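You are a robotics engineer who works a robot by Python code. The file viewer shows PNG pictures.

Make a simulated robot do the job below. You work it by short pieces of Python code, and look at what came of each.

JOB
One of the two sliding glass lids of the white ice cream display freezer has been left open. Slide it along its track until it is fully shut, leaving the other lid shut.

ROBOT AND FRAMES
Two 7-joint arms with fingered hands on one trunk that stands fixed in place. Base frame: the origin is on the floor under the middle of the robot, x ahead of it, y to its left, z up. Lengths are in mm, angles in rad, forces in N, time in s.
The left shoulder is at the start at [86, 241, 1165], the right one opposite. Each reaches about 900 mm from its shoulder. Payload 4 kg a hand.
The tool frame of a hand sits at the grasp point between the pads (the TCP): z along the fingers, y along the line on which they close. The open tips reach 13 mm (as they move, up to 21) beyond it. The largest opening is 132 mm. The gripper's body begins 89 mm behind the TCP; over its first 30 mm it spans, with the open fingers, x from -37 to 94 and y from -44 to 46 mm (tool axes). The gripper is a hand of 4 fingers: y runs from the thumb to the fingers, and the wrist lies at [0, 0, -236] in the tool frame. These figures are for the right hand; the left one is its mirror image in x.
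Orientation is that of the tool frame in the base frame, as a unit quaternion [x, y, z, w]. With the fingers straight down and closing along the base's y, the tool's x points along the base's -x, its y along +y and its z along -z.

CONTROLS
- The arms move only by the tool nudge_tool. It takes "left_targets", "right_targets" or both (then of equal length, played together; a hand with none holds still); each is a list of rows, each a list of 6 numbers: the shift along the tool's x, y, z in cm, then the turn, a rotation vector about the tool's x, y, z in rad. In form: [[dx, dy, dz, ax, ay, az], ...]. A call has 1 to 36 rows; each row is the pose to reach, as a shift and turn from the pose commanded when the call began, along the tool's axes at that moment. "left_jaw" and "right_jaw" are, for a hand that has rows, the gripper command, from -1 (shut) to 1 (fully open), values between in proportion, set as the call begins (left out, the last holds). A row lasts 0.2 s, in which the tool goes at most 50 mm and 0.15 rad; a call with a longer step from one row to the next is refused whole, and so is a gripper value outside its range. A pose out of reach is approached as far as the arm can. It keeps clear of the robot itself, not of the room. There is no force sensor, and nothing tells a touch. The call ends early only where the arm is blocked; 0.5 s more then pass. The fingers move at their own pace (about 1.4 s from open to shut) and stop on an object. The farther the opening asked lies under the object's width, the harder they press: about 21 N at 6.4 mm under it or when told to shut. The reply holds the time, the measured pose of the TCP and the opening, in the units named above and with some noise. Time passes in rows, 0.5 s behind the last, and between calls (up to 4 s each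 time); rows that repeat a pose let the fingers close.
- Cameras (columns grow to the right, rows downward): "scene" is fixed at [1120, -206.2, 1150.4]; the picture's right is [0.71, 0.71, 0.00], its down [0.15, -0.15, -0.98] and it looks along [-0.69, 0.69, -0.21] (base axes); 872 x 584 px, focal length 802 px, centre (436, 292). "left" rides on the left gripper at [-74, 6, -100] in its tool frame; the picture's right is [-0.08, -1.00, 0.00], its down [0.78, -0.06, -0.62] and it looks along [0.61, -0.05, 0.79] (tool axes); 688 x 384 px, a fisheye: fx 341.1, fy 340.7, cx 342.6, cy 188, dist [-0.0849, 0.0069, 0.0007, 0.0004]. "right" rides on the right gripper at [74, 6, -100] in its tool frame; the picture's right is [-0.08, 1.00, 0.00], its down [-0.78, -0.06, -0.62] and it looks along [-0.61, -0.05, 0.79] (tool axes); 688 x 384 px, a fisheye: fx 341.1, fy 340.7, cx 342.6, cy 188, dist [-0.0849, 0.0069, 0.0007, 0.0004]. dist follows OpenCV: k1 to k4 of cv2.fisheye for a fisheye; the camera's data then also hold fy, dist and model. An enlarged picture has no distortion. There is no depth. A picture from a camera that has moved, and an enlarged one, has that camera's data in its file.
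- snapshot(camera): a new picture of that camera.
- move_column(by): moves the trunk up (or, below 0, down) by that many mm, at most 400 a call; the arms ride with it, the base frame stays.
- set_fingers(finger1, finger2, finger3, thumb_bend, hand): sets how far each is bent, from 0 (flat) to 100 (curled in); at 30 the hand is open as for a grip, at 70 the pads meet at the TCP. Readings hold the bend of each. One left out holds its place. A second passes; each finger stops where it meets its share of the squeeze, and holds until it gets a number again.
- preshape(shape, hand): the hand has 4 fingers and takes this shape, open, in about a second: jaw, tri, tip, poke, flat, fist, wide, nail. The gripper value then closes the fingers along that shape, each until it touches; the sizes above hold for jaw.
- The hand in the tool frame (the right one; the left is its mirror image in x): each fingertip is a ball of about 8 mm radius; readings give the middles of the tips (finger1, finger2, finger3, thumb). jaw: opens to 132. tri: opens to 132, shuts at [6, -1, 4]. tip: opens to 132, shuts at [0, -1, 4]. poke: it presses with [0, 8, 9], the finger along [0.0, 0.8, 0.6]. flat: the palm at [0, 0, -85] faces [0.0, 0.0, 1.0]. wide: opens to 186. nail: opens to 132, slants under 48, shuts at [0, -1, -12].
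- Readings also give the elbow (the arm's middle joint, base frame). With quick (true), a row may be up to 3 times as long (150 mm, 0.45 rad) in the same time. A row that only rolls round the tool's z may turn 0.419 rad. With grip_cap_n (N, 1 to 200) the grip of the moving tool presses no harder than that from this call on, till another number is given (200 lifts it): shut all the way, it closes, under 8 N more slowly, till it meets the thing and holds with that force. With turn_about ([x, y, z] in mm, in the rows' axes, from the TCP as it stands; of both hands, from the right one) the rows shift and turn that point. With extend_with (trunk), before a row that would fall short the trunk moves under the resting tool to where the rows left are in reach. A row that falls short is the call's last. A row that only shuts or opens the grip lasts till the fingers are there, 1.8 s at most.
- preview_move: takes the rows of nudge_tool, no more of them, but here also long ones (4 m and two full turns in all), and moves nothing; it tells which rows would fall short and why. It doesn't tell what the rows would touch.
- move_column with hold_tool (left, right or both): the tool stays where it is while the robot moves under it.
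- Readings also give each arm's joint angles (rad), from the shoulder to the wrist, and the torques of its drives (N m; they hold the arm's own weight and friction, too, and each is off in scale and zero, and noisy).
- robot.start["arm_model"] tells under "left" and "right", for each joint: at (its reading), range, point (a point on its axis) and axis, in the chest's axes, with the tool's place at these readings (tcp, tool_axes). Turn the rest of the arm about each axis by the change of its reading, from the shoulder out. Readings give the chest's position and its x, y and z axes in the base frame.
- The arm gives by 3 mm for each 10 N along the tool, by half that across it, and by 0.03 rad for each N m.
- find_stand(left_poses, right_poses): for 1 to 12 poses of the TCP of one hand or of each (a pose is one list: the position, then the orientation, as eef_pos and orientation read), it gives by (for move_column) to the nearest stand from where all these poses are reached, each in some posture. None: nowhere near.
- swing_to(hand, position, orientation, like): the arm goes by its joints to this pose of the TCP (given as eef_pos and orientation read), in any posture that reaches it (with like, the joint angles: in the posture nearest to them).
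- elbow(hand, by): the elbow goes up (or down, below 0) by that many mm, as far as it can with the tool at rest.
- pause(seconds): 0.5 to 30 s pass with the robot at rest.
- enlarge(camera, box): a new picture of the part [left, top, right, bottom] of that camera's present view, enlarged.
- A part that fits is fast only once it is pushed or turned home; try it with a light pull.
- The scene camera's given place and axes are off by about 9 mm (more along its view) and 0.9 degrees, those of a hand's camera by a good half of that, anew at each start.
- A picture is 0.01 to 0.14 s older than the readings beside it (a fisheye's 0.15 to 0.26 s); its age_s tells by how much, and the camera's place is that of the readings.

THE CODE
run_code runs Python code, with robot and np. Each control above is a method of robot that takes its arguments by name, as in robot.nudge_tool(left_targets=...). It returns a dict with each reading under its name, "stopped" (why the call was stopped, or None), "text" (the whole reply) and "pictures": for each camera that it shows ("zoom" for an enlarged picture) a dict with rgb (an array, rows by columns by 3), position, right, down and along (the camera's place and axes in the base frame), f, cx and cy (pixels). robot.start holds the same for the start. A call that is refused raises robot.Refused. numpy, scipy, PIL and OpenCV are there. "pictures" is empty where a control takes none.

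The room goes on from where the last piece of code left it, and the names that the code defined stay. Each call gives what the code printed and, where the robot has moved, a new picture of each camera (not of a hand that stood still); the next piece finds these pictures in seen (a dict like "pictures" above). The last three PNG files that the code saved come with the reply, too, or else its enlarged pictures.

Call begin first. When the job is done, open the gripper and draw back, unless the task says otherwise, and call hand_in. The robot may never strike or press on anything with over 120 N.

Request:
begin()

```text
The code runs in /workdir/runs/start0.
clock: 0.0
left_eef_pos: [311.7, 405.7, 1034.9]
left_orientation: [-0.001, 1.0, 0.0, 0.001]
left_width: 132.0
left_shape: jaw
left_bend: [30.0, 30.0, 30.0, 30.0]
left_fingertips: [[-23.4, 73.4, 4.8], [0.3, 74.1, 5.4], [23.6, 74.4, 4.5], [-0.1, -76.7, 3.8]]
left_joint angles: [2.96, -0.223, -0.829, 2.393, 0.567, -0.77, 0.361]
left_joint torques: [7.2, -2.58, -2.89, -2.25, 0.02, 0.05, -0.04]
left_elbow: [211.2, 187.3, 1479.7]
right_eef_pos: [502.5, 58.2, 1066.3]
right_orientation: [0.0, 1.0, -0.001, 0.0]
right_width: 131.9
right_shape: jaw
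right_bend: [30.0, 30.0, 30.0, 30.0]
right_fingertips: [[23.1, 73.6, 5.2], [0.0, 74.5, 5.3], [-22.9, 74.3, 5.1], [0.4, -74.7, 4.0]]
right_joint angles: [2.601, -0.14, 0.801, 1.463, -0.429, -1.126, -0.644]
right_joint torques: [13.6, 6.25, 2.84, -5.82, 0.3, 0.02, 0.0]
right_elbow: [314.8, -170.7, 1414.1]
trunk travel left (down, up): [-179.0, 172.0]
chest position: [66.3, -1.2, 1167.9]
chest axes: [[0.9904, 0.0, -0.1384], [0.0, 1.0, 0.0], [0.1384, 0.0, 0.9904]]
at 0 s; pictures: scene, right, left
```

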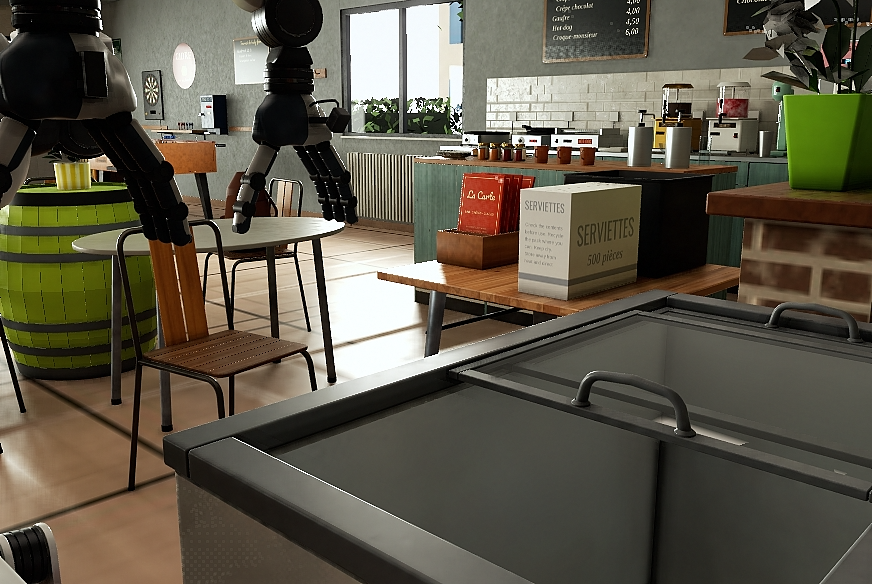

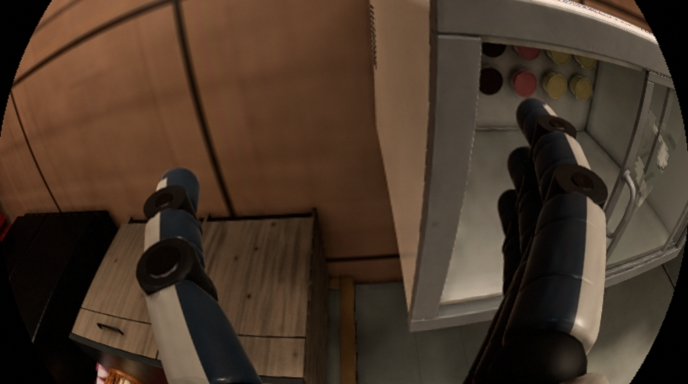

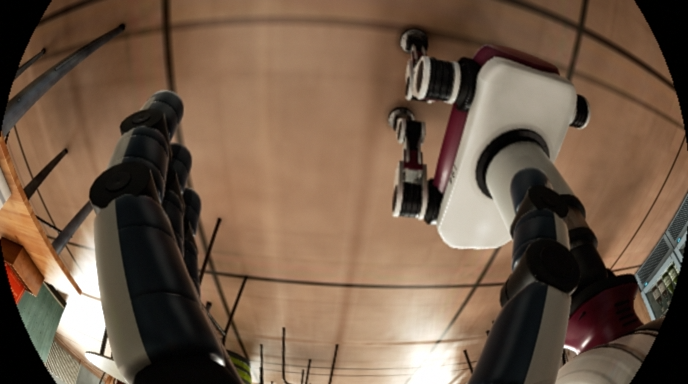

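```python
s=robot.start
print(s.keys())
for k,p in s['pictures'].items():
    print(k,{a:(b if a!='rgb' else b.shape) for a,b in p.items()})
print(s['arm_model'])
r=robot.enlarge(camera='scene',box=[436,270,872,562])
print({a:(b if a!='rgb' else b.shape) for a,b in r['pictures']['zoom'].items()})
r=robot.enlarge(camera='right',box=[400,0,688,340])
```

```text
dict_keys(['stopped', 'text', 'clock', 'left_eef_pos', 'left_orientation', 'left_width', 'left_shape', 'left_bend', 'left_fingertips', 'left_joint angles', 'left_joint torques', 'left_elbow', 'right_eef_pos', 'right_orientation', 'right_width', 'right_shape', 'right_bend', 'right_fingertips', 'right_joint angles', 'right_joint torques', 'right_elbow', 'trunk travel left (down, up)', 'chest position', 'chest axes', 'pictures', 'arm_model'])
scene {'position': array([1120. , -206.2, 1150.4]), 'right': array([0.7068, 0.7074, 0.    ]), 'down': array([ 0.1456, -0.1454, -0.9786]), 'along': array([-0.6923,  0.6917, -0.2058]), 'f': 802.3, 'cx': 436.0, 'cy': 292.0, 'age_s': 0.094, 'rgb': (584, 872, 3)}
right {'position': array([ 430.3,   66.3, 1164.3]), 'right': array([7.600e-02, 9.971e-01, 6.000e-04]), 'down': array([ 0.7853, -0.0602,  0.6162]), 'along': array([ 0.6144, -0.0464, -0.7876]), 'f': 341.1, 'cx': 342.6, 'cy': 188.0, 'fy': 340.7, 'dist': array([-0.0849,  0.0069,  0.0007,  0.0004]), 'model': 'fisheye', 'age_s': 0.212, 'rgb': (384, 688, 3)}
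left {'position': array([ 386.4,  410.6, 1135.4]), 'right': array([ 7.630e-02, -9.971e-01,  2.000e-04]), 'down': array([-0.785 , -0.0599,  0.6165]), 'along': array([-0.6147, -0.0471, -0.7874]), 'f': 341.1, 'cx': 342.6, 'cy': 188.0, 'fy': 340.7, 'dist': array([-0.0849,  0.0069,  0.0007,  0.0004]), 'model': 'fisheye', 'age_s': 0.221, 'rgb': (384, 688, 3)}
{'left': {'at': [2.96008, -0.22288, -0.82938, 2.39337, 0.56706, -0.77004, 0.36093], 'range': [[-1.15192, 2.96706], [-0.40143, 2.56563], [-2.56563, 2.56563], [0.03491, 2.51327], [-2.86234, 2.86234], [-2.00713, 2.00713], [-3.00197, 3.00197]], 'point': [[20.0, 170.2, 0.0], [20.0, 241.2, 0.0], [38.1, 218.4, 98.8], [101.6, 187.2, 330.4], [155.4, 264.7, 282.5], [229.3, 405.0, 136.7], [236.9, 405.0, 82.2]], 'axis': [[0.0, -1.0, 0.0], [-0.9836, 0.0, 0.1806], [-0.1761, 0.2211, -0.9592], [-0.6984, 0.6586, 0.28], [-0.3429, -0.6514, 0.6768], [0.9265, -0.3532, 0.1295], [-0.1385, -0.0001, 0.9904]], 'slides': [False, False, False, False, False, False, False], 'tcp': [262.0, 405.0, -97.4], 'tool_axes': [[-0.9904, 0.0001, -0.1385], [0.0, 1.0, 0.0001], [0.1385, 0.0001, -0.9904]]}, 'right': {'at': [2.60019, -0.14032, 0.80163, 1.46311, -0.43005, -1.12644, -0.6435], 'range': [[-1.15192, 2.96706], [-0.40143, 2.56563], [-2.56563, 2.56563], [0.03491, 2.51327], [-2.86234, 2.86234], [-2.00713, 2.00713], [-3.00197, 3.00197]], 'point': [[20.0, -170.2, 0.0], [20.0, -241.2, 0.0], [72.6, -226.8, 87.4], [211.7, -171.6, 277.7], [285.8, -96.4, 269.2], [414.2, 59.2, 193.7], [421.8, 59.2, 139.2]], 'axis': [[0.0, -1.0, 0.0], [0.8569, 0.0, -0.5154], [0.5104, 0.1398, 0.8485], [-0.6658, 0.6887, 0.287], [0.596, 0.7224, -0.3508], [0.7923, -0.5999, 0.1107], [0.1384, 0.0, -0.9904]], 'slides': [False, False, False, False, False, False, False], 'tcp': [446.9, 59.2, -40.4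], 'tool_axes': [[-0.9904, 0.0, -0.1384], [0.0, 1.0, 0.0], [0.1384, 0.0, -0.9904]]}}
{'position': array([1120. , -206.2, 1150.4]), 'right': array([0.7068, 0.7074, 0.    ]), 'down': array([ 0.1456, -0.1454, -0.9786]), 'along': array([-0.6923,  0.6917, -0.2058]), 'f': 1604.5, 'cx': 0.0, 'cy': 44.0, 'age_s': 0.094, 'rgb': (584, 872, 3)}
at 0 s; pictures: 002_zoom.png, 003_zoom.png
```

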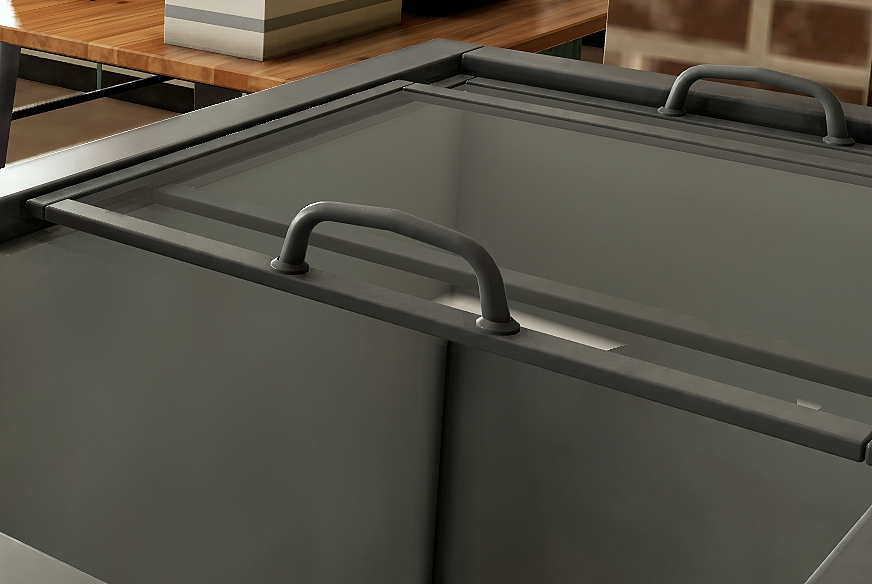

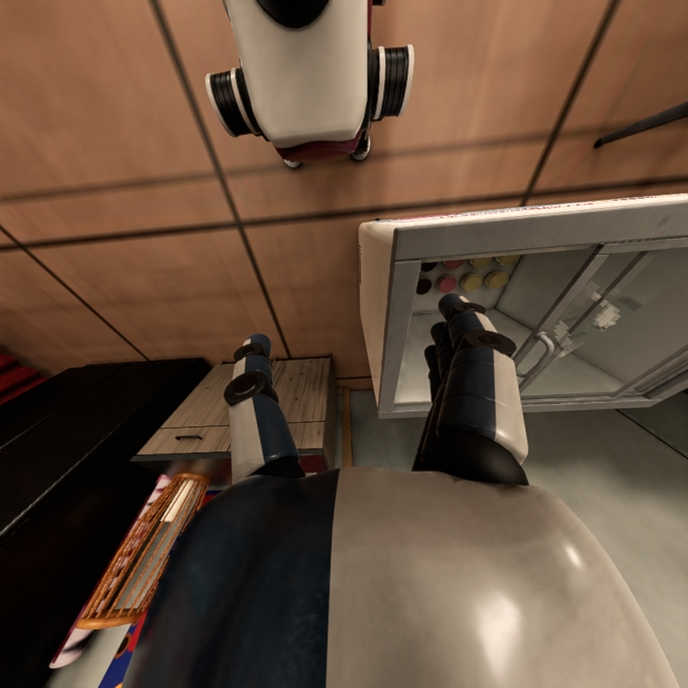

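```python
import cv2
from PIL import Image
from scipy.spatial.transform import Rotation as Rot
def ray(p,u,v):
    if p.get('model')=='fisheye':
        K=np.array([[p['f'],0,p['cx']],[0,p['fy'],p['cy']],[0,0,1.]])
        xd=(u-p['cx'])/p['f']; yd=(v-p['cy'])/p['fy']
        rd=np.hypot(xd,yd); k=p['dist']; th=rd
        for i in range(50):
            f=th*(1+k[0]*th**2+k[1]*th**4+k[2]*th**6+k[3]*th**8)-rd
            df=1+3*k[0]*th**2+5*k[1]*th**4+7*k[2]*th**6+9*k[3]*th**8
            th-=f/df
        d=np.array([np.sin(th)*xd/rd,np.sin(th)*yd/rd,np.cos(th)])
    else:
        d=np.array([(u-p['cx'])/p['f'],(v-p['cy'])/p.get('fy',p['f']),1.])
    w=d[0]*np.array(p['right'])+d[1]*np.array(p['down'])+d[2]*np.array(p['along'])
    return np.array(p['position'],float),w/np.linalg.norm(w)
def proj(p,X):
    d=np.array(X,float)-p['position']
    c=np.array([d@p['right'],d@p['down'],d@p['along']])
    if p.get('model')=='fisheye':
        r=np.hypot(c[0],c[1]); th=np.arctan2(r,c[2]); k=p['dist']
        rd=th*(1+k[0]*th**2+k[1]*th**4+k[2]*th**6+k[3]*th**8)
        return np.array([p['cx']+p['f']*rd*c[0]/r,p['cy']+p['fy']*rd*c[1]/r])
    return np.array([p['cx']+p['f']*c[0]/c[2],p['cy']+p.get('fy',p['f'])*c[1]/c[2]])
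def tri(rays):
    A=np.zeros((3,3));b=np.zeros(3)
    for o,d in rays:
        M=np.eye(3)-np.outer(d,d);A+=M;b+=M@o
    X=np.linalg.solve(A,b)
    return X,[np.linalg.norm(np.cross(X-o,d)) for o,d in rays]
def onz(p,u,v,z):
    o,d=ray(p,u,v);return o+d*(z-o[2])/d[2]
def crop(p,box,sc,name):
    im=Image.fromarray(p['rgb']).crop(box); im=im.resize((im.width*sc,im.height*sc),Image.BICUBIC); im.save(name)
S0=s['pictures']['scene'];R0=s['pictures']['right']
zr=r['pictures']['zoom']
print({a:(b if a!='rgb' else b.shape) for a,b in zr.items()})
crop(R0,(400,0,688,340),3,'a.png')
for a,b in [((581,403),(631,172)),((685,433),(612,236)),((164,437),(436,0)),((664,290),(688,50))]:
    print(tri([ray(S0,*a),ray(R0,*b)]))
```

```text
{'position': array([ 430.3,   66.3, 1164.3]), 'right': array([7.600e-02, 9.971e-01, 6.000e-04]), 'down': array([ 0.7853, -0.0602,  0.6162]), 'along': array([ 0.6144, -0.0464, -0.7876]), 'f': 160.4, 'cx': 343.9, 'cy': 343.9, 'age_s': 0.212, 'rgb': (688, 688, 3)}
(array([655.11487609, 484.81233918, 867.42210838]), [np.float64(11.22881744881353), np.float64(11.228817448813441)])
(array([776.2600517 , 489.03897803, 876.08144769]), [np.float64(20.672615232480506), np.float64(20.672615232480524)])
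(array([453.09602742, 126.82361848, 871.2761053 ]), [np.float64(18.572780591612922), np.float64(18.572780591612837)])
(array([475.60904849, 845.46927012, 828.57567269]), [np.float64(93.99228911274061), np.float64(93.99228911274082)])
at 0 s; pictures: a.png
```

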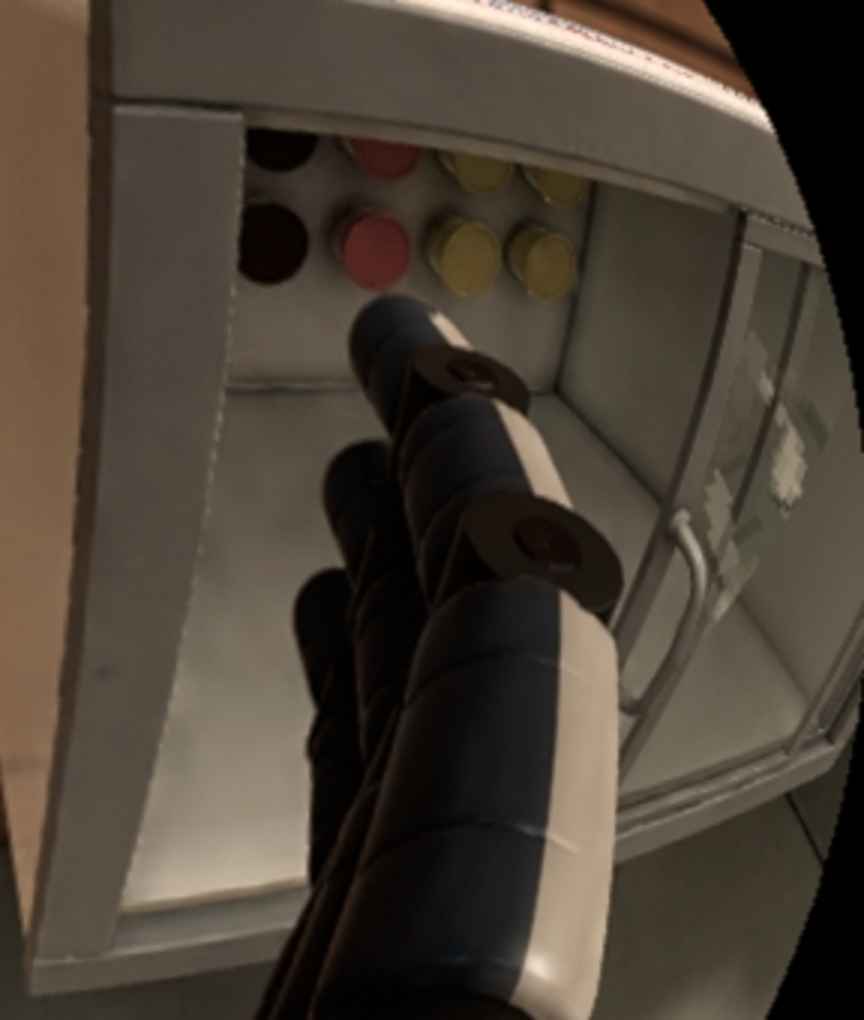

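```python
last=s
def pose(h,rd=None):
    rd=rd or last
    return np.array(rd[h+'_eef_pos'],float),Rot.from_quat(rd[h+'_orientation'])
def rows_to(h,P,R=None,step=30,astep=0.1,hold=0):
    p0,R0_=pose(h)
    if R is None: rv=np.zeros(3)
    else: rv=(R0_.inv()*R).as_rotvec()
    d=R0_.inv().apply(np.array(P,float)-p0)
    n=int(max(1,np.ceil(np.linalg.norm(d)/step),np.ceil(np.linalg.norm(rv)/astep)))
    rows=[list(np.r_[d/10*(i/n),rv*(i/n)]) for i in range(1,n+1)]
    rows+= [rows[-1]]*hold
    return [[float(x) for x in r_] for r_ in rows]
def show(r,h):
    print('stopped',r['stopped'],'| pos',r[h+'_eef_pos'],'q',r[h+'_orientation'],'w',r[h+'_width'],'elbow',r[h+'_elbow'])
    print('  joints',r[h+'_joint angles'],'tq',r[h+'_joint torques'],'chest',r['chest position'])
def go(h,P,R=None,step=30,astep=0.1,hold=0,**kw):
    global last
    rows=rows_to(h,P,R,step,astep,hold)
    r=robot.nudge_tool(**{h+'_targets':rows},**kw)
    last=r; show(r,h); return r
def prev(h,P,R=None):
    rows=rows_to(h,P,R,50,0.15)
    r=robot.preview_move(**{h+'_targets':rows}); print(r['text']); return r
for a,b in [((581,403),(626.7,173.3)),((685,433),(606.5,235))]:
    print(tri([ray(S0,*a),ray(R0,*b)]))
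prev('right',[420,-220,1090])
prev('left',[680,405,1070])
Rd=Rot.from_quat([0,1,0,0])
print(robot.find_stand(left_poses=[[715,480,900,0,1,0,0],[715,180,900,0,1,0,0],[715,480,1050,0,1,0,0]])['text'])
```

```text
(array([659.05385715, 477.1718915 , 867.78458393]), [np.float64(8.524718918866231), np.float64(8.524718918866078)])
(array([778.80786626, 481.0110397 , 873.99812124]), [np.float64(15.597587064098589), np.float64(15.597587064098459)])
every row is in reach
right fingertips at the last pose, as now bent (base frame): [[397.0, -145.0, 1084.0], [420.0, -145.0, 1084.0], [443.0, -145.0, 1084.0], [420.0, -294.0, 1085.0]]
every row is in reach
left fingertips at the last pose, as now bent (base frame): [[703.0, 478.0, 1065.0], [680.0, 478.0, 1065.0], [657.0, 478.0, 1065.0], [680.0, 328.0, 1066.0]]
by: None
at 0 s; pictures: scene
```

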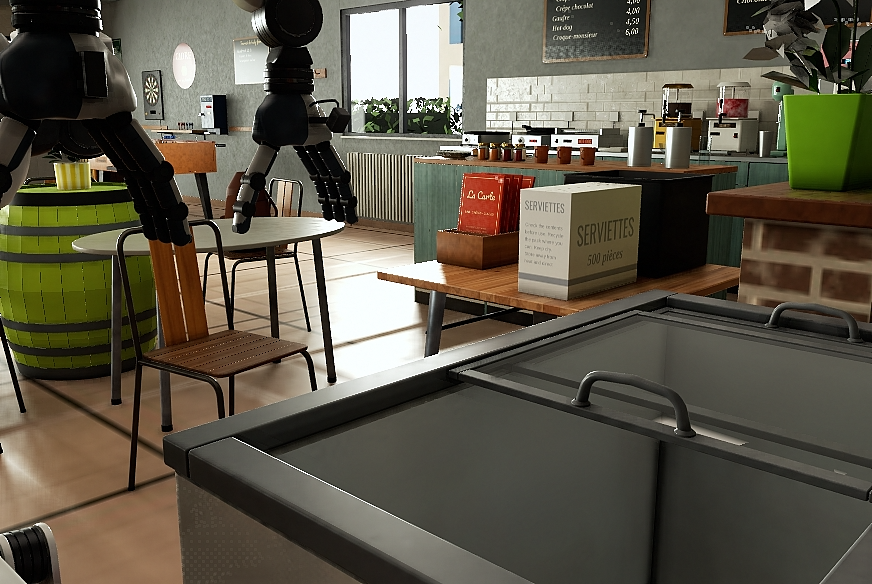

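```python
r=go('right',[420,-220,1090],step=40)
R1=r['pictures']['right']
r=go('left',[660,405,1070],step=40)
L1=r['pictures']['left']
```

```text
stopped None | pos [421.7, -217.3, 1087.5] q [-0.001, 1.0, 0.001, 0.001] w 131.9 elbow [217.3, -448.8, 1402.6]
  joints [2.852, 0.712, 0.702, 2.136, -0.862, -1.248, -0.641] tq [9.0, -4.55, 5.23, -4.78, 0.37, -0.08, 0.07] chest [65.8, 0.1, 1168.7]
Traceback (most recent call last):
  File "code4", line 2, in <module>
    R1=r['pictures']['right']
       ~~~~~~~~~~~~~^^^^^^^^^
KeyError: 'right'
at 2 s; pictures: scene, right
```

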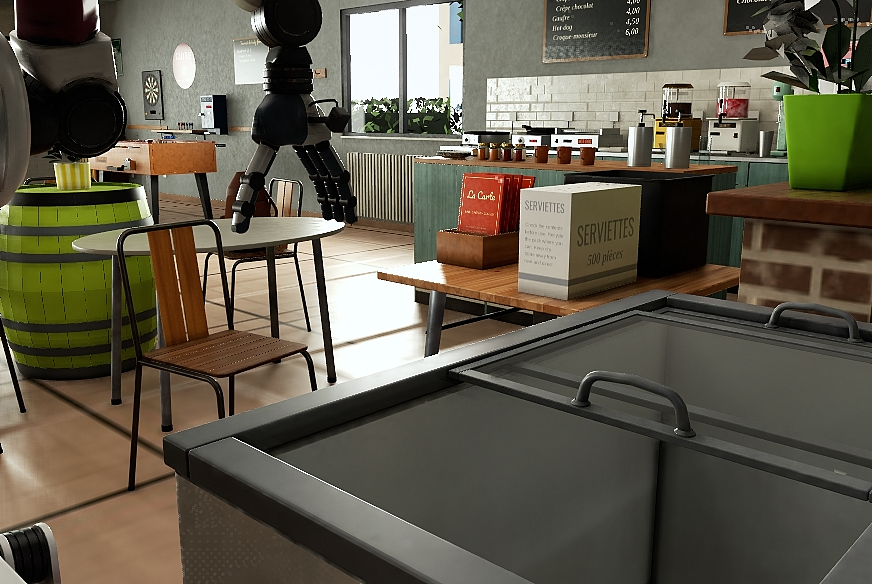

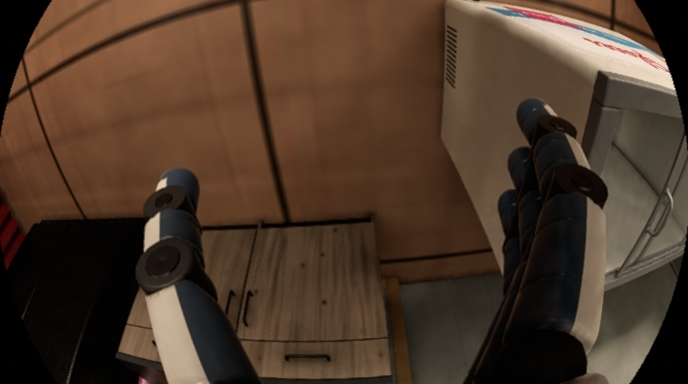

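```python
R1=seen['right']
def tilt(a): return Rot.from_euler('y',-a,degrees=True)*Rd
prev('left',[700,440,1070],tilt(40))
print(robot.find_stand(left_poses=[[715,480,900]+list(tilt(40).as_quat()),[715,180,900]+list(tilt(40).as_quat())])['text'])
print(robot.find_stand(left_poses=[[715,480,900]+list(tilt(25).as_quat()),[715,180,900]+list(tilt(25).as_quat())])['text'])
r=go('left',[700,440,1070],tilt(40),step=35)
```

```text
every row is in reach
left fingertips at the last pose, as now bent (base frame): [[721.0, 512.0, 1081.0], [704.0, 512.0, 1066.0], [686.0, 512.0, 1051.0], [703.0, 362.0, 1067.0]]
by: -100.0
by: -100.0
stopped None | pos [699.2, 435.5, 1068.8] q [0.001, 0.94, 0.0, 0.341] w 132.0 elbow [310.8, 303.2, 1417.5]
  joints [2.637, 0.154, -0.414, 1.574, 1.018, -0.436, 0.349] tq [15.32, -6.19, -1.88, -3.43, 0.38, 0.23, -0.06] chest [67.1, 0.3, 1166.3]
at 5 s; pictures: scene, left
```

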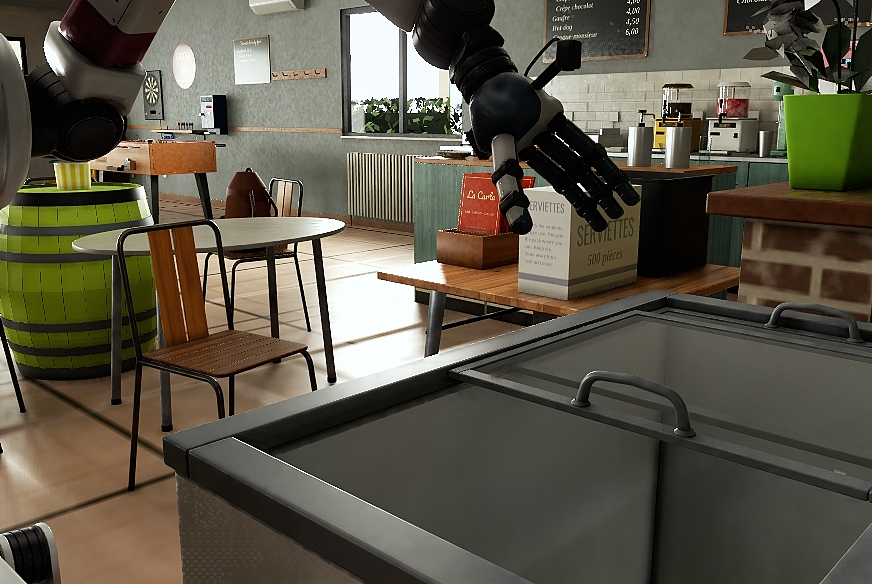

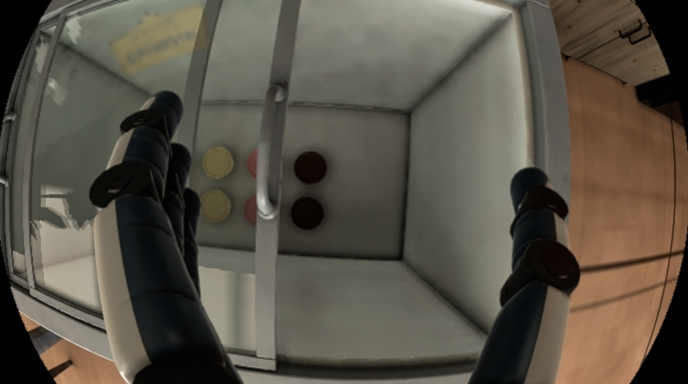

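```python
L1=seen['left'];S1=seen['scene']
print({a:b for a,b in L1.items() if a!='rgb'})
z1=robot.enlarge(camera='left',box=[200,60,360,240])['pictures']['zoom']
print({a:b for a,b in z1.items() if a!='rgb'})
z2=robot.enlarge(camera='scene',box=[550,340,730,460])['pictures']['zoom']
print({a:b for a,b in z2.items() if a!='rgb'})
```

```text
{'position': array([ 693.9,  441.1, 1193.7]), 'right': array([ 0.0556, -0.9972,  0.0489]), 'down': array([-0.9979, -0.0571, -0.0291]), 'along': array([ 0.0319, -0.0472, -0.9984]), 'f': 341.1, 'cx': 342.6, 'cy': 188.0, 'fy': 340.7, 'dist': array([-0.0849,  0.0069,  0.0007,  0.0004]), 'model': 'fisheye', 'age_s': 0.219}
{'position': array([ 693.9,  441.1, 1193.7]), 'right': array([ 0.0556, -0.9972,  0.0489]), 'down': array([-0.9979, -0.0571, -0.0291]), 'along': array([ 0.0319, -0.0472, -0.9984]), 'f': 1141.5, 'cx': 589.7, 'cy': 497.7, 'age_s': 0.219}
{'position': array([1120. , -206.2, 1150.4]), 'right': array([0.7068, 0.7074, 0.    ]), 'down': array([ 0.1456, -0.1454, -0.9786]), 'along': array([-0.6923,  0.6917, -0.2058]), 'f': 3886.5, 'cx': -552.3, 'cy': -231.2, 'age_s': 0.093}
at 5 s; pictures: 015_zoom.png, 016_zoom.png
```

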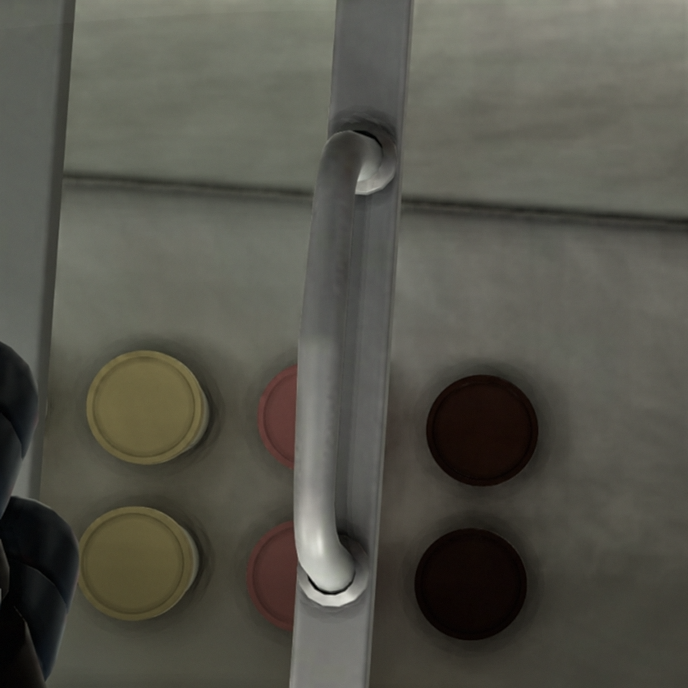

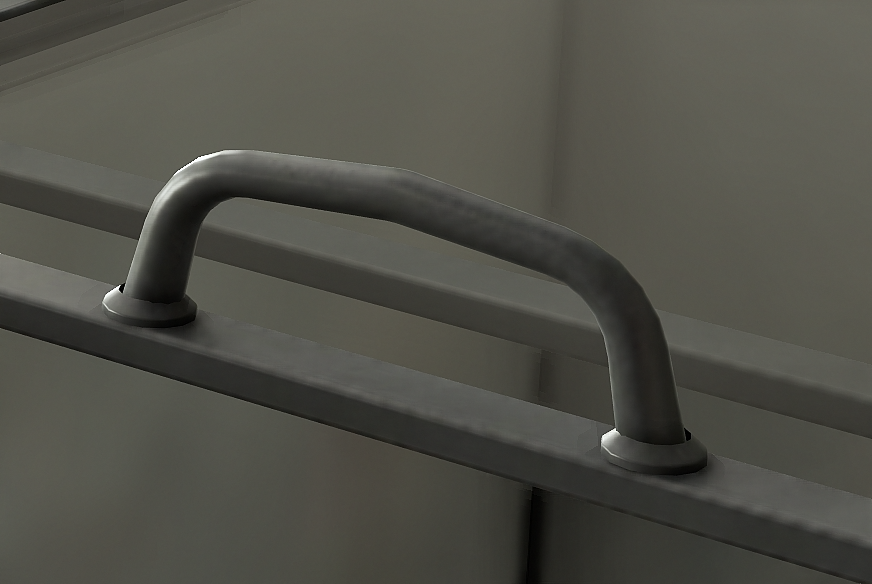

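```python
print('near foot',tri([ray(z1,332,572),ray(z2,150,305)]))
print('far foot',tri([ray(z1,362,160),ray(z2,654,450)]))
print('top',tri([ray(z1,324,338),ray(z2,397,195)]))
r=go('left',[700,330,1070],tilt(40),step=35)
L2=robot.snapshot(camera='left')['pictures']['left']
c=proj(L2,[720,500,860]);print(c)
z3=robot.enlarge(camera='left',box=[int(c[0]-80),int(c[1]-90),int(c[0]+80),int(c[1]+90)])['pictures']['zoom']
```

```text
near foot (array([665.7788363 , 489.25403986, 858.92799164]), [np.float64(16.095210559354662), np.float64(16.09521055935428)])
far foot (array([785.12769893, 487.95343701, 863.18330533]), [np.float64(15.052673345088978), np.float64(15.0526733450888)])
top (array([726.50551753, 487.39142291, 901.55095042]), [np.float64(16.156734780626245), np.float64(16.156734780626124)])
stopped None | pos [702.9, 331.7, 1069.3] q [0.0, 0.94, 0.002, 0.342] w 132.0 elbow [305.3, 244.1, 1430.2]
  joints [2.683, -0.021, -0.284, 1.703, 1.084, -0.314, 0.447] tq [15.32, -2.41, -2.28, -3.27, 0.08, 0.23, -0.06] chest [67.3, 0.8, 1166.3]
[178.20247175 166.33795985]
at 6 s; pictures: scene, left, 019_zoom.png
```

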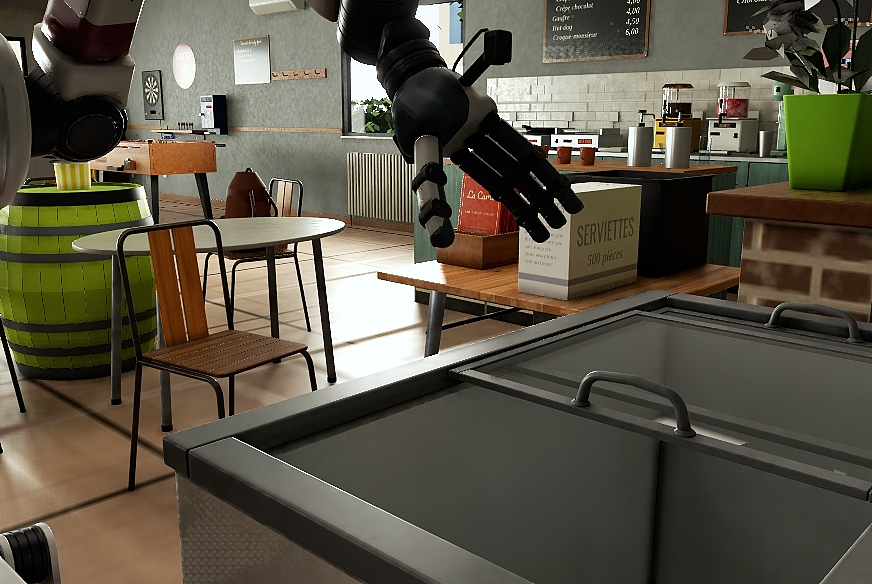

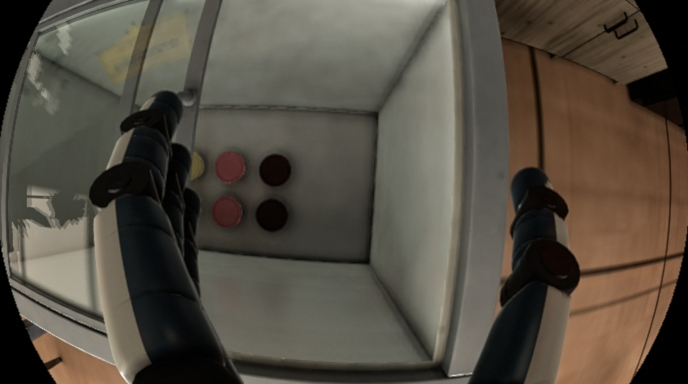

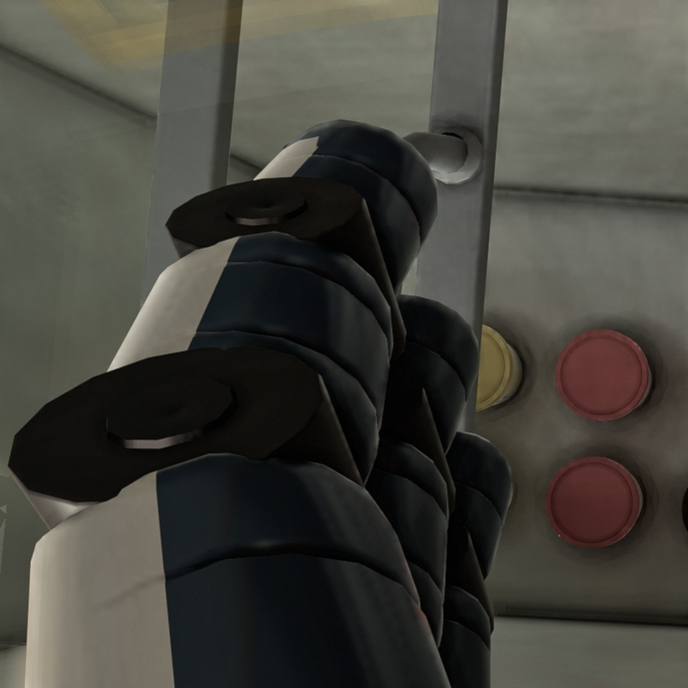

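```python
print('far foot',tri([ray(z1,362,160),ray(z3,451,156)]))
r=go('left',[700,560,1070],tilt(40),step=35)
L3=robot.snapshot(camera='left')['pictures']['left']
c=proj(L3,[725,495,870]);print(c)
z4=robot.enlarge(camera='left',box=[int(c[0]-80),int(c[1]-90),int(c[0]+80),int(c[1]+90)])['pictures']['zoom']
```

```text
far foot (array([797.01200671, 496.76466752, 862.91283775]), [np.float64(1.4059692291510886), np.float64(1.4059692291513304)])
stopped None | pos [697.9, 562.5, 1071.9] q [0.002, 0.94, 0.001, 0.341] w 132.0 elbow [315.2, 379.1, 1379.8]
  joints [2.541, 0.368, -0.532, 1.265, 0.878, -0.646, 0.363] tq [15.34, -10.17, -1.65, -3.62, 0.58, 0.28, -0.11] chest [67.4, 0.6, 1166.3]
[401.35801803 167.16953722]
at 8 s; pictures: scene, left, 023_zoom.png
```

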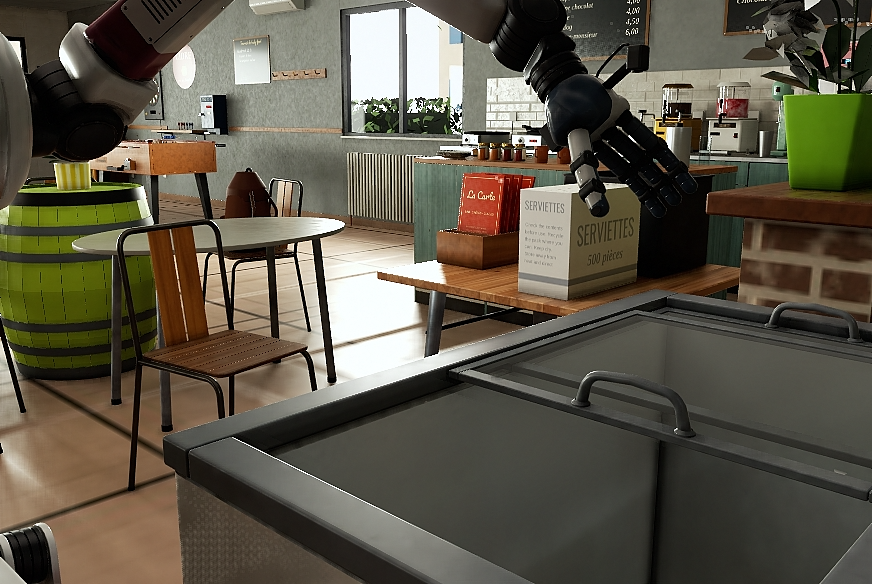

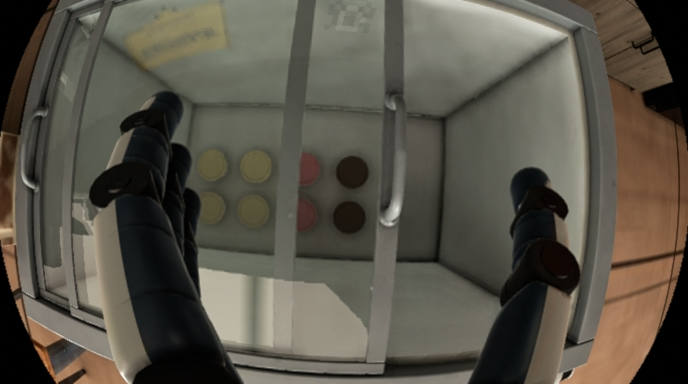

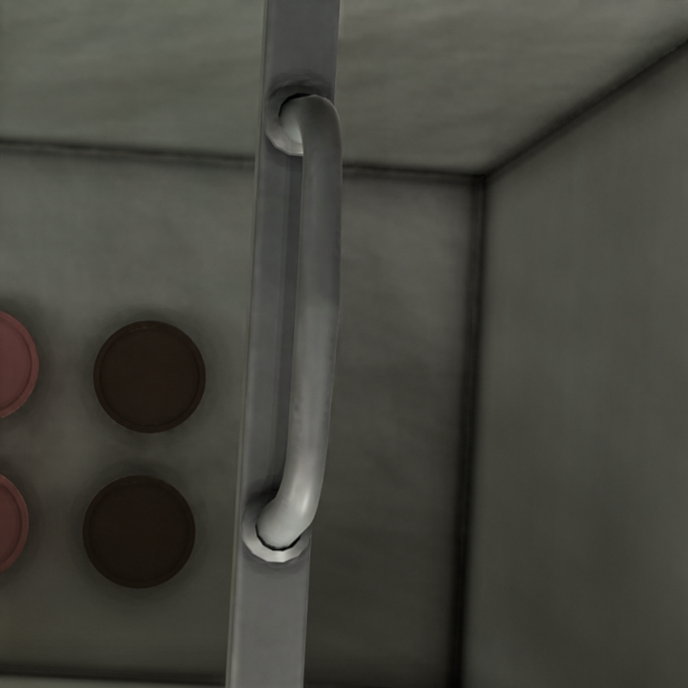

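```python
print('far foot',tri([ray(z1,362,160),ray(z3,451,156),ray(z4,298,122)]))
print('near foot',tri([ray(z1,332,572),ray(z4,277,529)]))
print('top',tri([ray(z1,324,338),ray(z4,317,305)]))
# frame
print('inner near corner',tri([ray(L2,445,372),ray(L3,567,343)]))
for v in (50,150,250,350):
    pass
for nm,p,pts in [('L2',L2,[(460,30),(466,100),(464,200),(456,300),(445,372),(507,100),(508,200)]),('L3',L3,[(580,35),(595,100),(596,200),(584,290),(567,343),(400,50),(385,360),(305,20),(293,300)])]:
    for q in pts: print(nm,q,onz(p,*q,865).round(0),onz(p,*q,880).round(0))
crop(L3,(0,0,688,384),2,'a.png');crop(L2,(0,0,688,384),2,'b.png')
```

```text
far foot (array([799.01718364, 500.09907072, 853.35352408]), [np.float64(2.912646153051336), np.float64(1.1019861567819689), np.float64(1.9931453773499208)])
near foot (array([676.52730237, 500.45145578, 849.27147161]), [np.float64(1.8391708336277186), np.float64(1.8391708336278731)])
top (array([739.69355103, 499.79500861, 887.56560927]), [np.float64(2.444265247283235), np.float64(2.4442652472832784)])
inner near corner (array([472.67130941, 172.64359859, 818.37145364]), [np.float64(0.4654307612639306), np.float64(0.4654307612639644)])
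L2 (460, 30) [900. 197. 865.] [891. 203. 880.]
L2 (466, 100) [810. 195. 865.] [805. 202. 880.]
L2 (464, 200) [702. 197. 865.] [701. 204. 880.]
L2 (456, 300) [594. 196. 865.] [599. 202. 880.]
L2 (445, 372) [501. 193. 865.] [510. 200. 880.]
L2 (507, 100) [819. 140. 865.] [813. 150. 880.]
L2 (508, 200) [704. 141. 865.] [704. 150. 880.]
L3 (580, 35) [957. 200. 865.] [945. 216. 880.]
L3 (595, 100) [849. 194. 865.] [842. 211. 880.]
L3 (596, 200) [704. 205. 865.] [704. 221. 880.]
L3 (584, 290) [579. 210. 865.] [584. 226. 880.]
L3 (567, 343) [499. 221. 865.] [508. 237. 880.]
L3 (400, 50) [855. 497. 865.] [848. 500. 880.]
L3 (385, 360) [516. 495. 865.] [524. 498. 880.]
L3 (305, 20) [885. 603. 865.] [877. 602. 880.]
L3 (293, 300) [585. 596. 865.] [590. 594. 880.]
at 8 s; pictures: a.png, b.png
```

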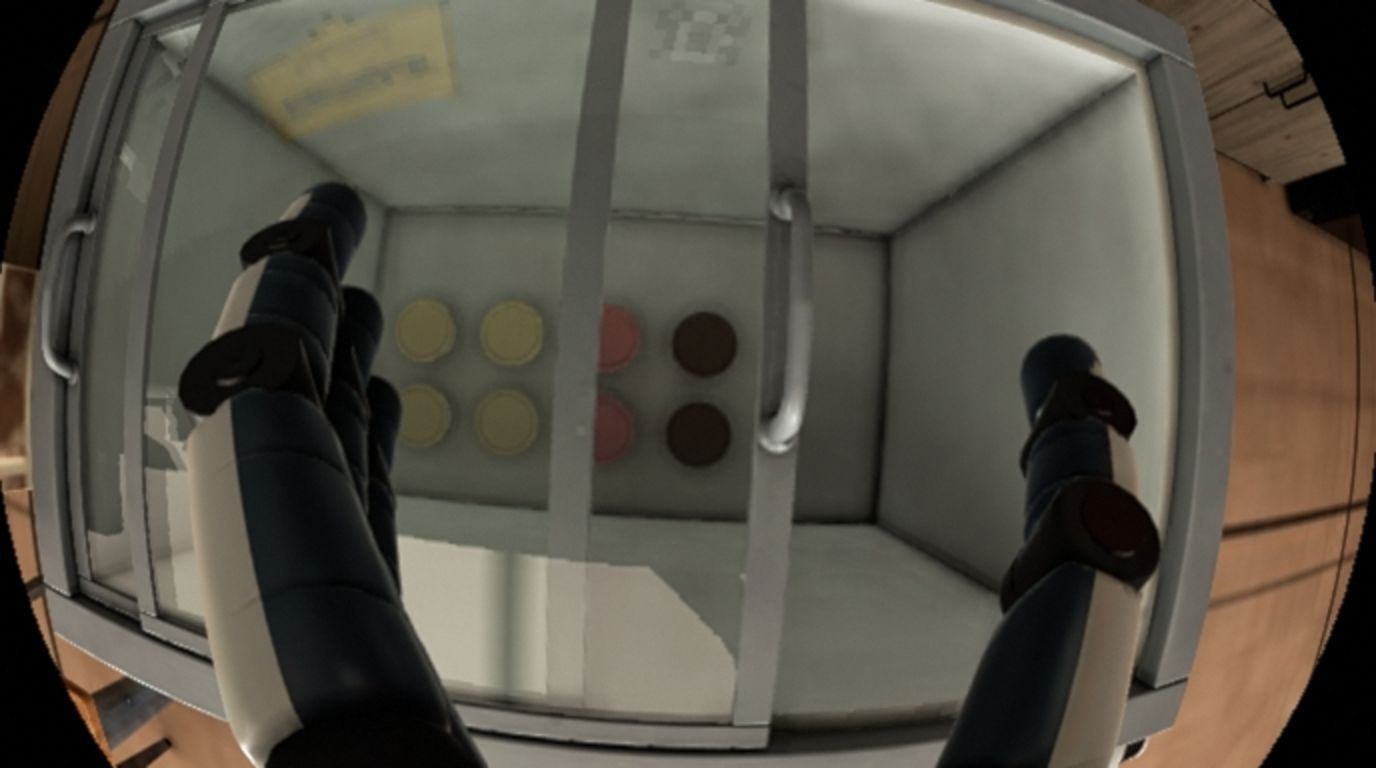

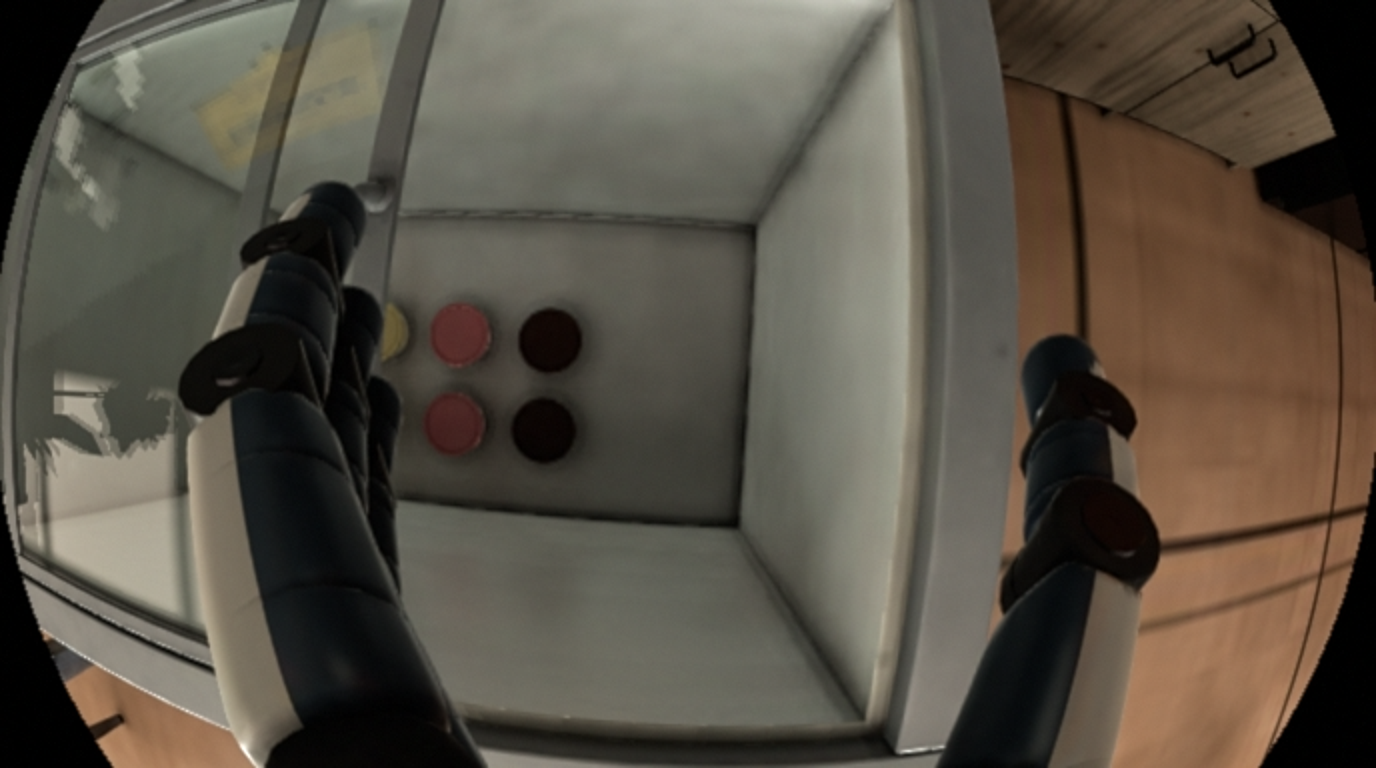

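```python
def rows_path(h,wps):
    p0,R0_=pose(h); out=[]
    for P,R in wps:
        out.append([float(x) for x in np.r_[R0_.inv().apply(np.array(P,float)-p0)/10,(R0_.inv()*R).as_rotvec()]])
    return out
for a in (40,30,25,20):
    print(a,robot.preview_move(left_targets=rows_path('left',[([738,500,980],tilt(a)),([738,500,890],tilt(a)),([738,350,890],tilt(a)),([738,190,890],tilt(a))]))['text'])
for a in (10,15,20,25,30,35):
    print(a,robot.find_stand(left_poses=[[738,505,885]+list(tilt(a).as_quat()),[738,180,885]+list(tilt(a).as_quat()),[738,500,980]+list(tilt(a).as_quat())])['text'])
```

```text
40 every row is in reach
left fingertips at the last pose, as now bent (base frame): [[761.0, 261.0, 902.0], [743.0, 261.0, 887.0], [725.0, 261.0, 873.0], [742.0, 111.0, 889.0]]
30 every row is in reach
left fingertips at the last pose, as now bent (base frame): [[762.0, 261.0, 898.0], [742.0, 261.0, 887.0], [722.0, 261.0, 875.0], [742.0, 111.0, 889.0]]
25 every row is in reach
left fingertips at the last pose, as now bent (base frame): [[763.0, 261.0, 896.0], [742.0, 261.0, 887.0], [721.0, 261.0, 877.0], [742.0, 111.0, 889.0]]
20 every row is in reach
left fingertips at the last pose, as now bent (base frame): [[763.0, 261.0, 894.0], [741.0, 261.0, 887.0], [720.0, 261.0, 879.0], [741.0, 111.0, 889.0]]
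10 by: -100.0
15 by: -100.0
20 by: -100.0
25 by: -100.0
30 by: -100.0
35 by: -100.0
at 8 s; pictures: scene
```

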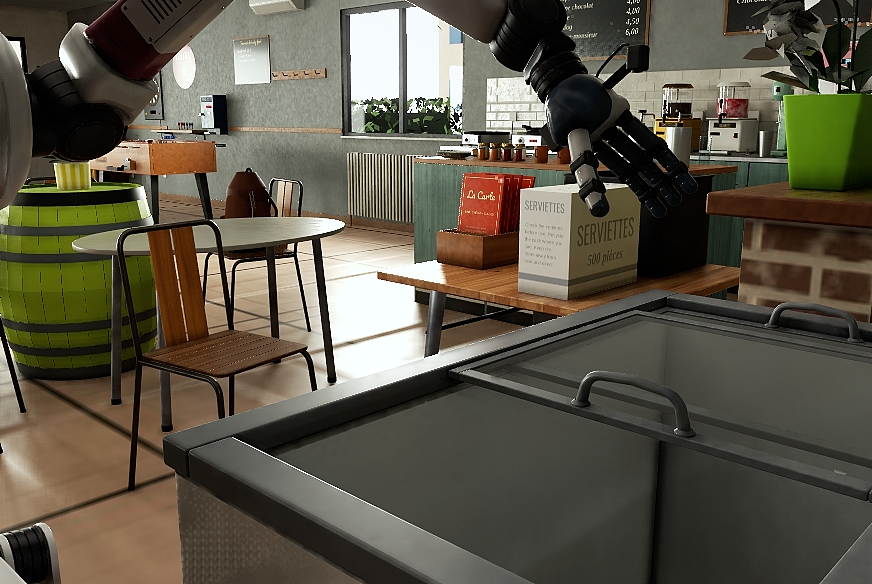

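```python
last=robot.move_column(by=-100,hold_tool='both'); show(last,'left'); print(last['chest axes'],last['trunk travel left (down, up)'],last['right_eef_pos'])
prev('left',[738,500,960],tilt(20))
r=go('left',[738,500,960],tilt(20),step=25,left_jaw=0.0,hold=1)
print(r['left_fingertips'])
```

```text
stopped None | pos [697.9, 562.2, 1075.6] q [0.001, 0.938, -0.002, 0.345] w 132.0 elbow [359.1, 312.6, 1328.0]
  joints [2.96, 0.143, -0.899, 1.41, 1.121, -0.956, 0.257] tq [12.53, -9.5, -2.92, -3.34, 0.63, 0.28, -0.06] chest [136.9, 0.0, 1068.2]
[[0.9125, 0.0, -0.4091], [0.0, 1.0, 0.0], [0.4091, 0.0, 0.9125]] [-79.0, 272.0] [421.0, -216.8, 1089.6]
every row is in reach
left fingertips at the last pose, as now bent (base frame): [[761.0, 574.0, 961.0], [739.0, 574.0, 954.0], [717.0, 574.0, 946.0], [739.0, 424.0, 955.0]]
stopped None | pos [736.5, 497.3, 957.9] q [0.0, 0.985, 0.0, 0.172] w 66.7 elbow [450.8, 260.3, 1236.8]
  joints [2.581, -0.01, -0.97, 1.216, 1.093, -1.129, 0.55] tq [16.95, -3.85, -4.66, -2.72, 0.23, 0.17, -0.03] chest [137.1, -0.1, 1068.0]
[[-23.2, 39.7, 4.9], [-0.5, 39.4, 5.3], [23.1, 40.2, 5.1], [0.1, -43.9, 4.4]]
at 12 s; pictures: scene, left
```

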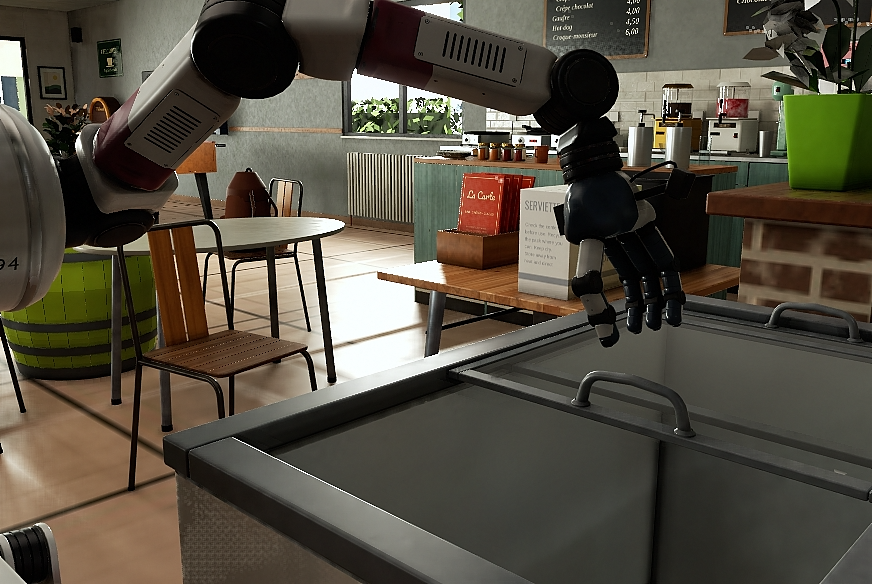

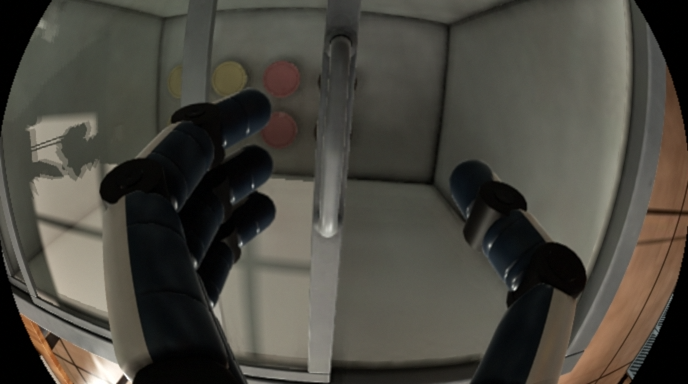

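```python
L4=seen['left'];S4=seen['scene']
def tips(rd,h='left'):
    p,R=pose(h,rd); return p+R.apply(np.array(rd[h+'_fingertips']))
T=tips(last);print(T)
print('scene proj tips',[proj(S4,t).round(1) for t in T])
print('left proj tips',[proj(L4,t).round(1) for t in T])
for X in ([677,500,850],[799,500,853],[739,500,888]): print(X,proj(L4,X).round(1),proj(S4,X).round(1))
z5=robot.enlarge(camera='scene',box=[540,290,750,450])['pictures']['zoom']
print('zoom proj tips',[proj(z5,t).round(1) for t in T])
for X in ([677,500,850],[799,500,853],[739,500,888]): print(X,proj(z5,X).round(1))
z6=robot.enlarge(camera='left',box=[240,20,440,260])['pictures']['zoom']
for X in ([677,500,850],[799,500,853],[739,500,888]): print(X,proj(z6,X).round(1))
```

```text
[[759.98767335 537.         961.15256834]
 [738.76660542 536.7        953.08310267]
 [716.49545603 537.5        945.27311516]
 [737.89709875 453.4        953.72649846]]
scene proj tips [array([707.3, 316.7]), array([687., 321.]), array([667.2, 324.5]), array([643.1, 335.1])]
left proj tips [array([233.5, 113.9]), array([239.7, 166.3]), array([243.8, 212. ]), array([451.8, 182.1])]
[677, 500, 850] [328.4 215.8] [610.6 410.7]
[799, 500, 853] [340.4  42.3] [719.4 439.2]
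[739, 500, 888] [334.1 140.2] [665.1 390.1]
zoom proj tips [array([663.3,  97.5]), array([589.3, 113.1]), array([516.9, 125.9]), array([429.1, 164.7])]
[677, 500, 850] [310.2 440.5]
[799, 500, 853] [707.5 544.5]
[739, 500, 888] [509.5 365.5]
[677, 500, 850] [316.4 565.6]
[799, 500, 853] [346.4  97.3]
[739, 500, 888] [330.7 374. ]
at 12 s; pictures: 040_zoom.png, 041_zoom.png
```

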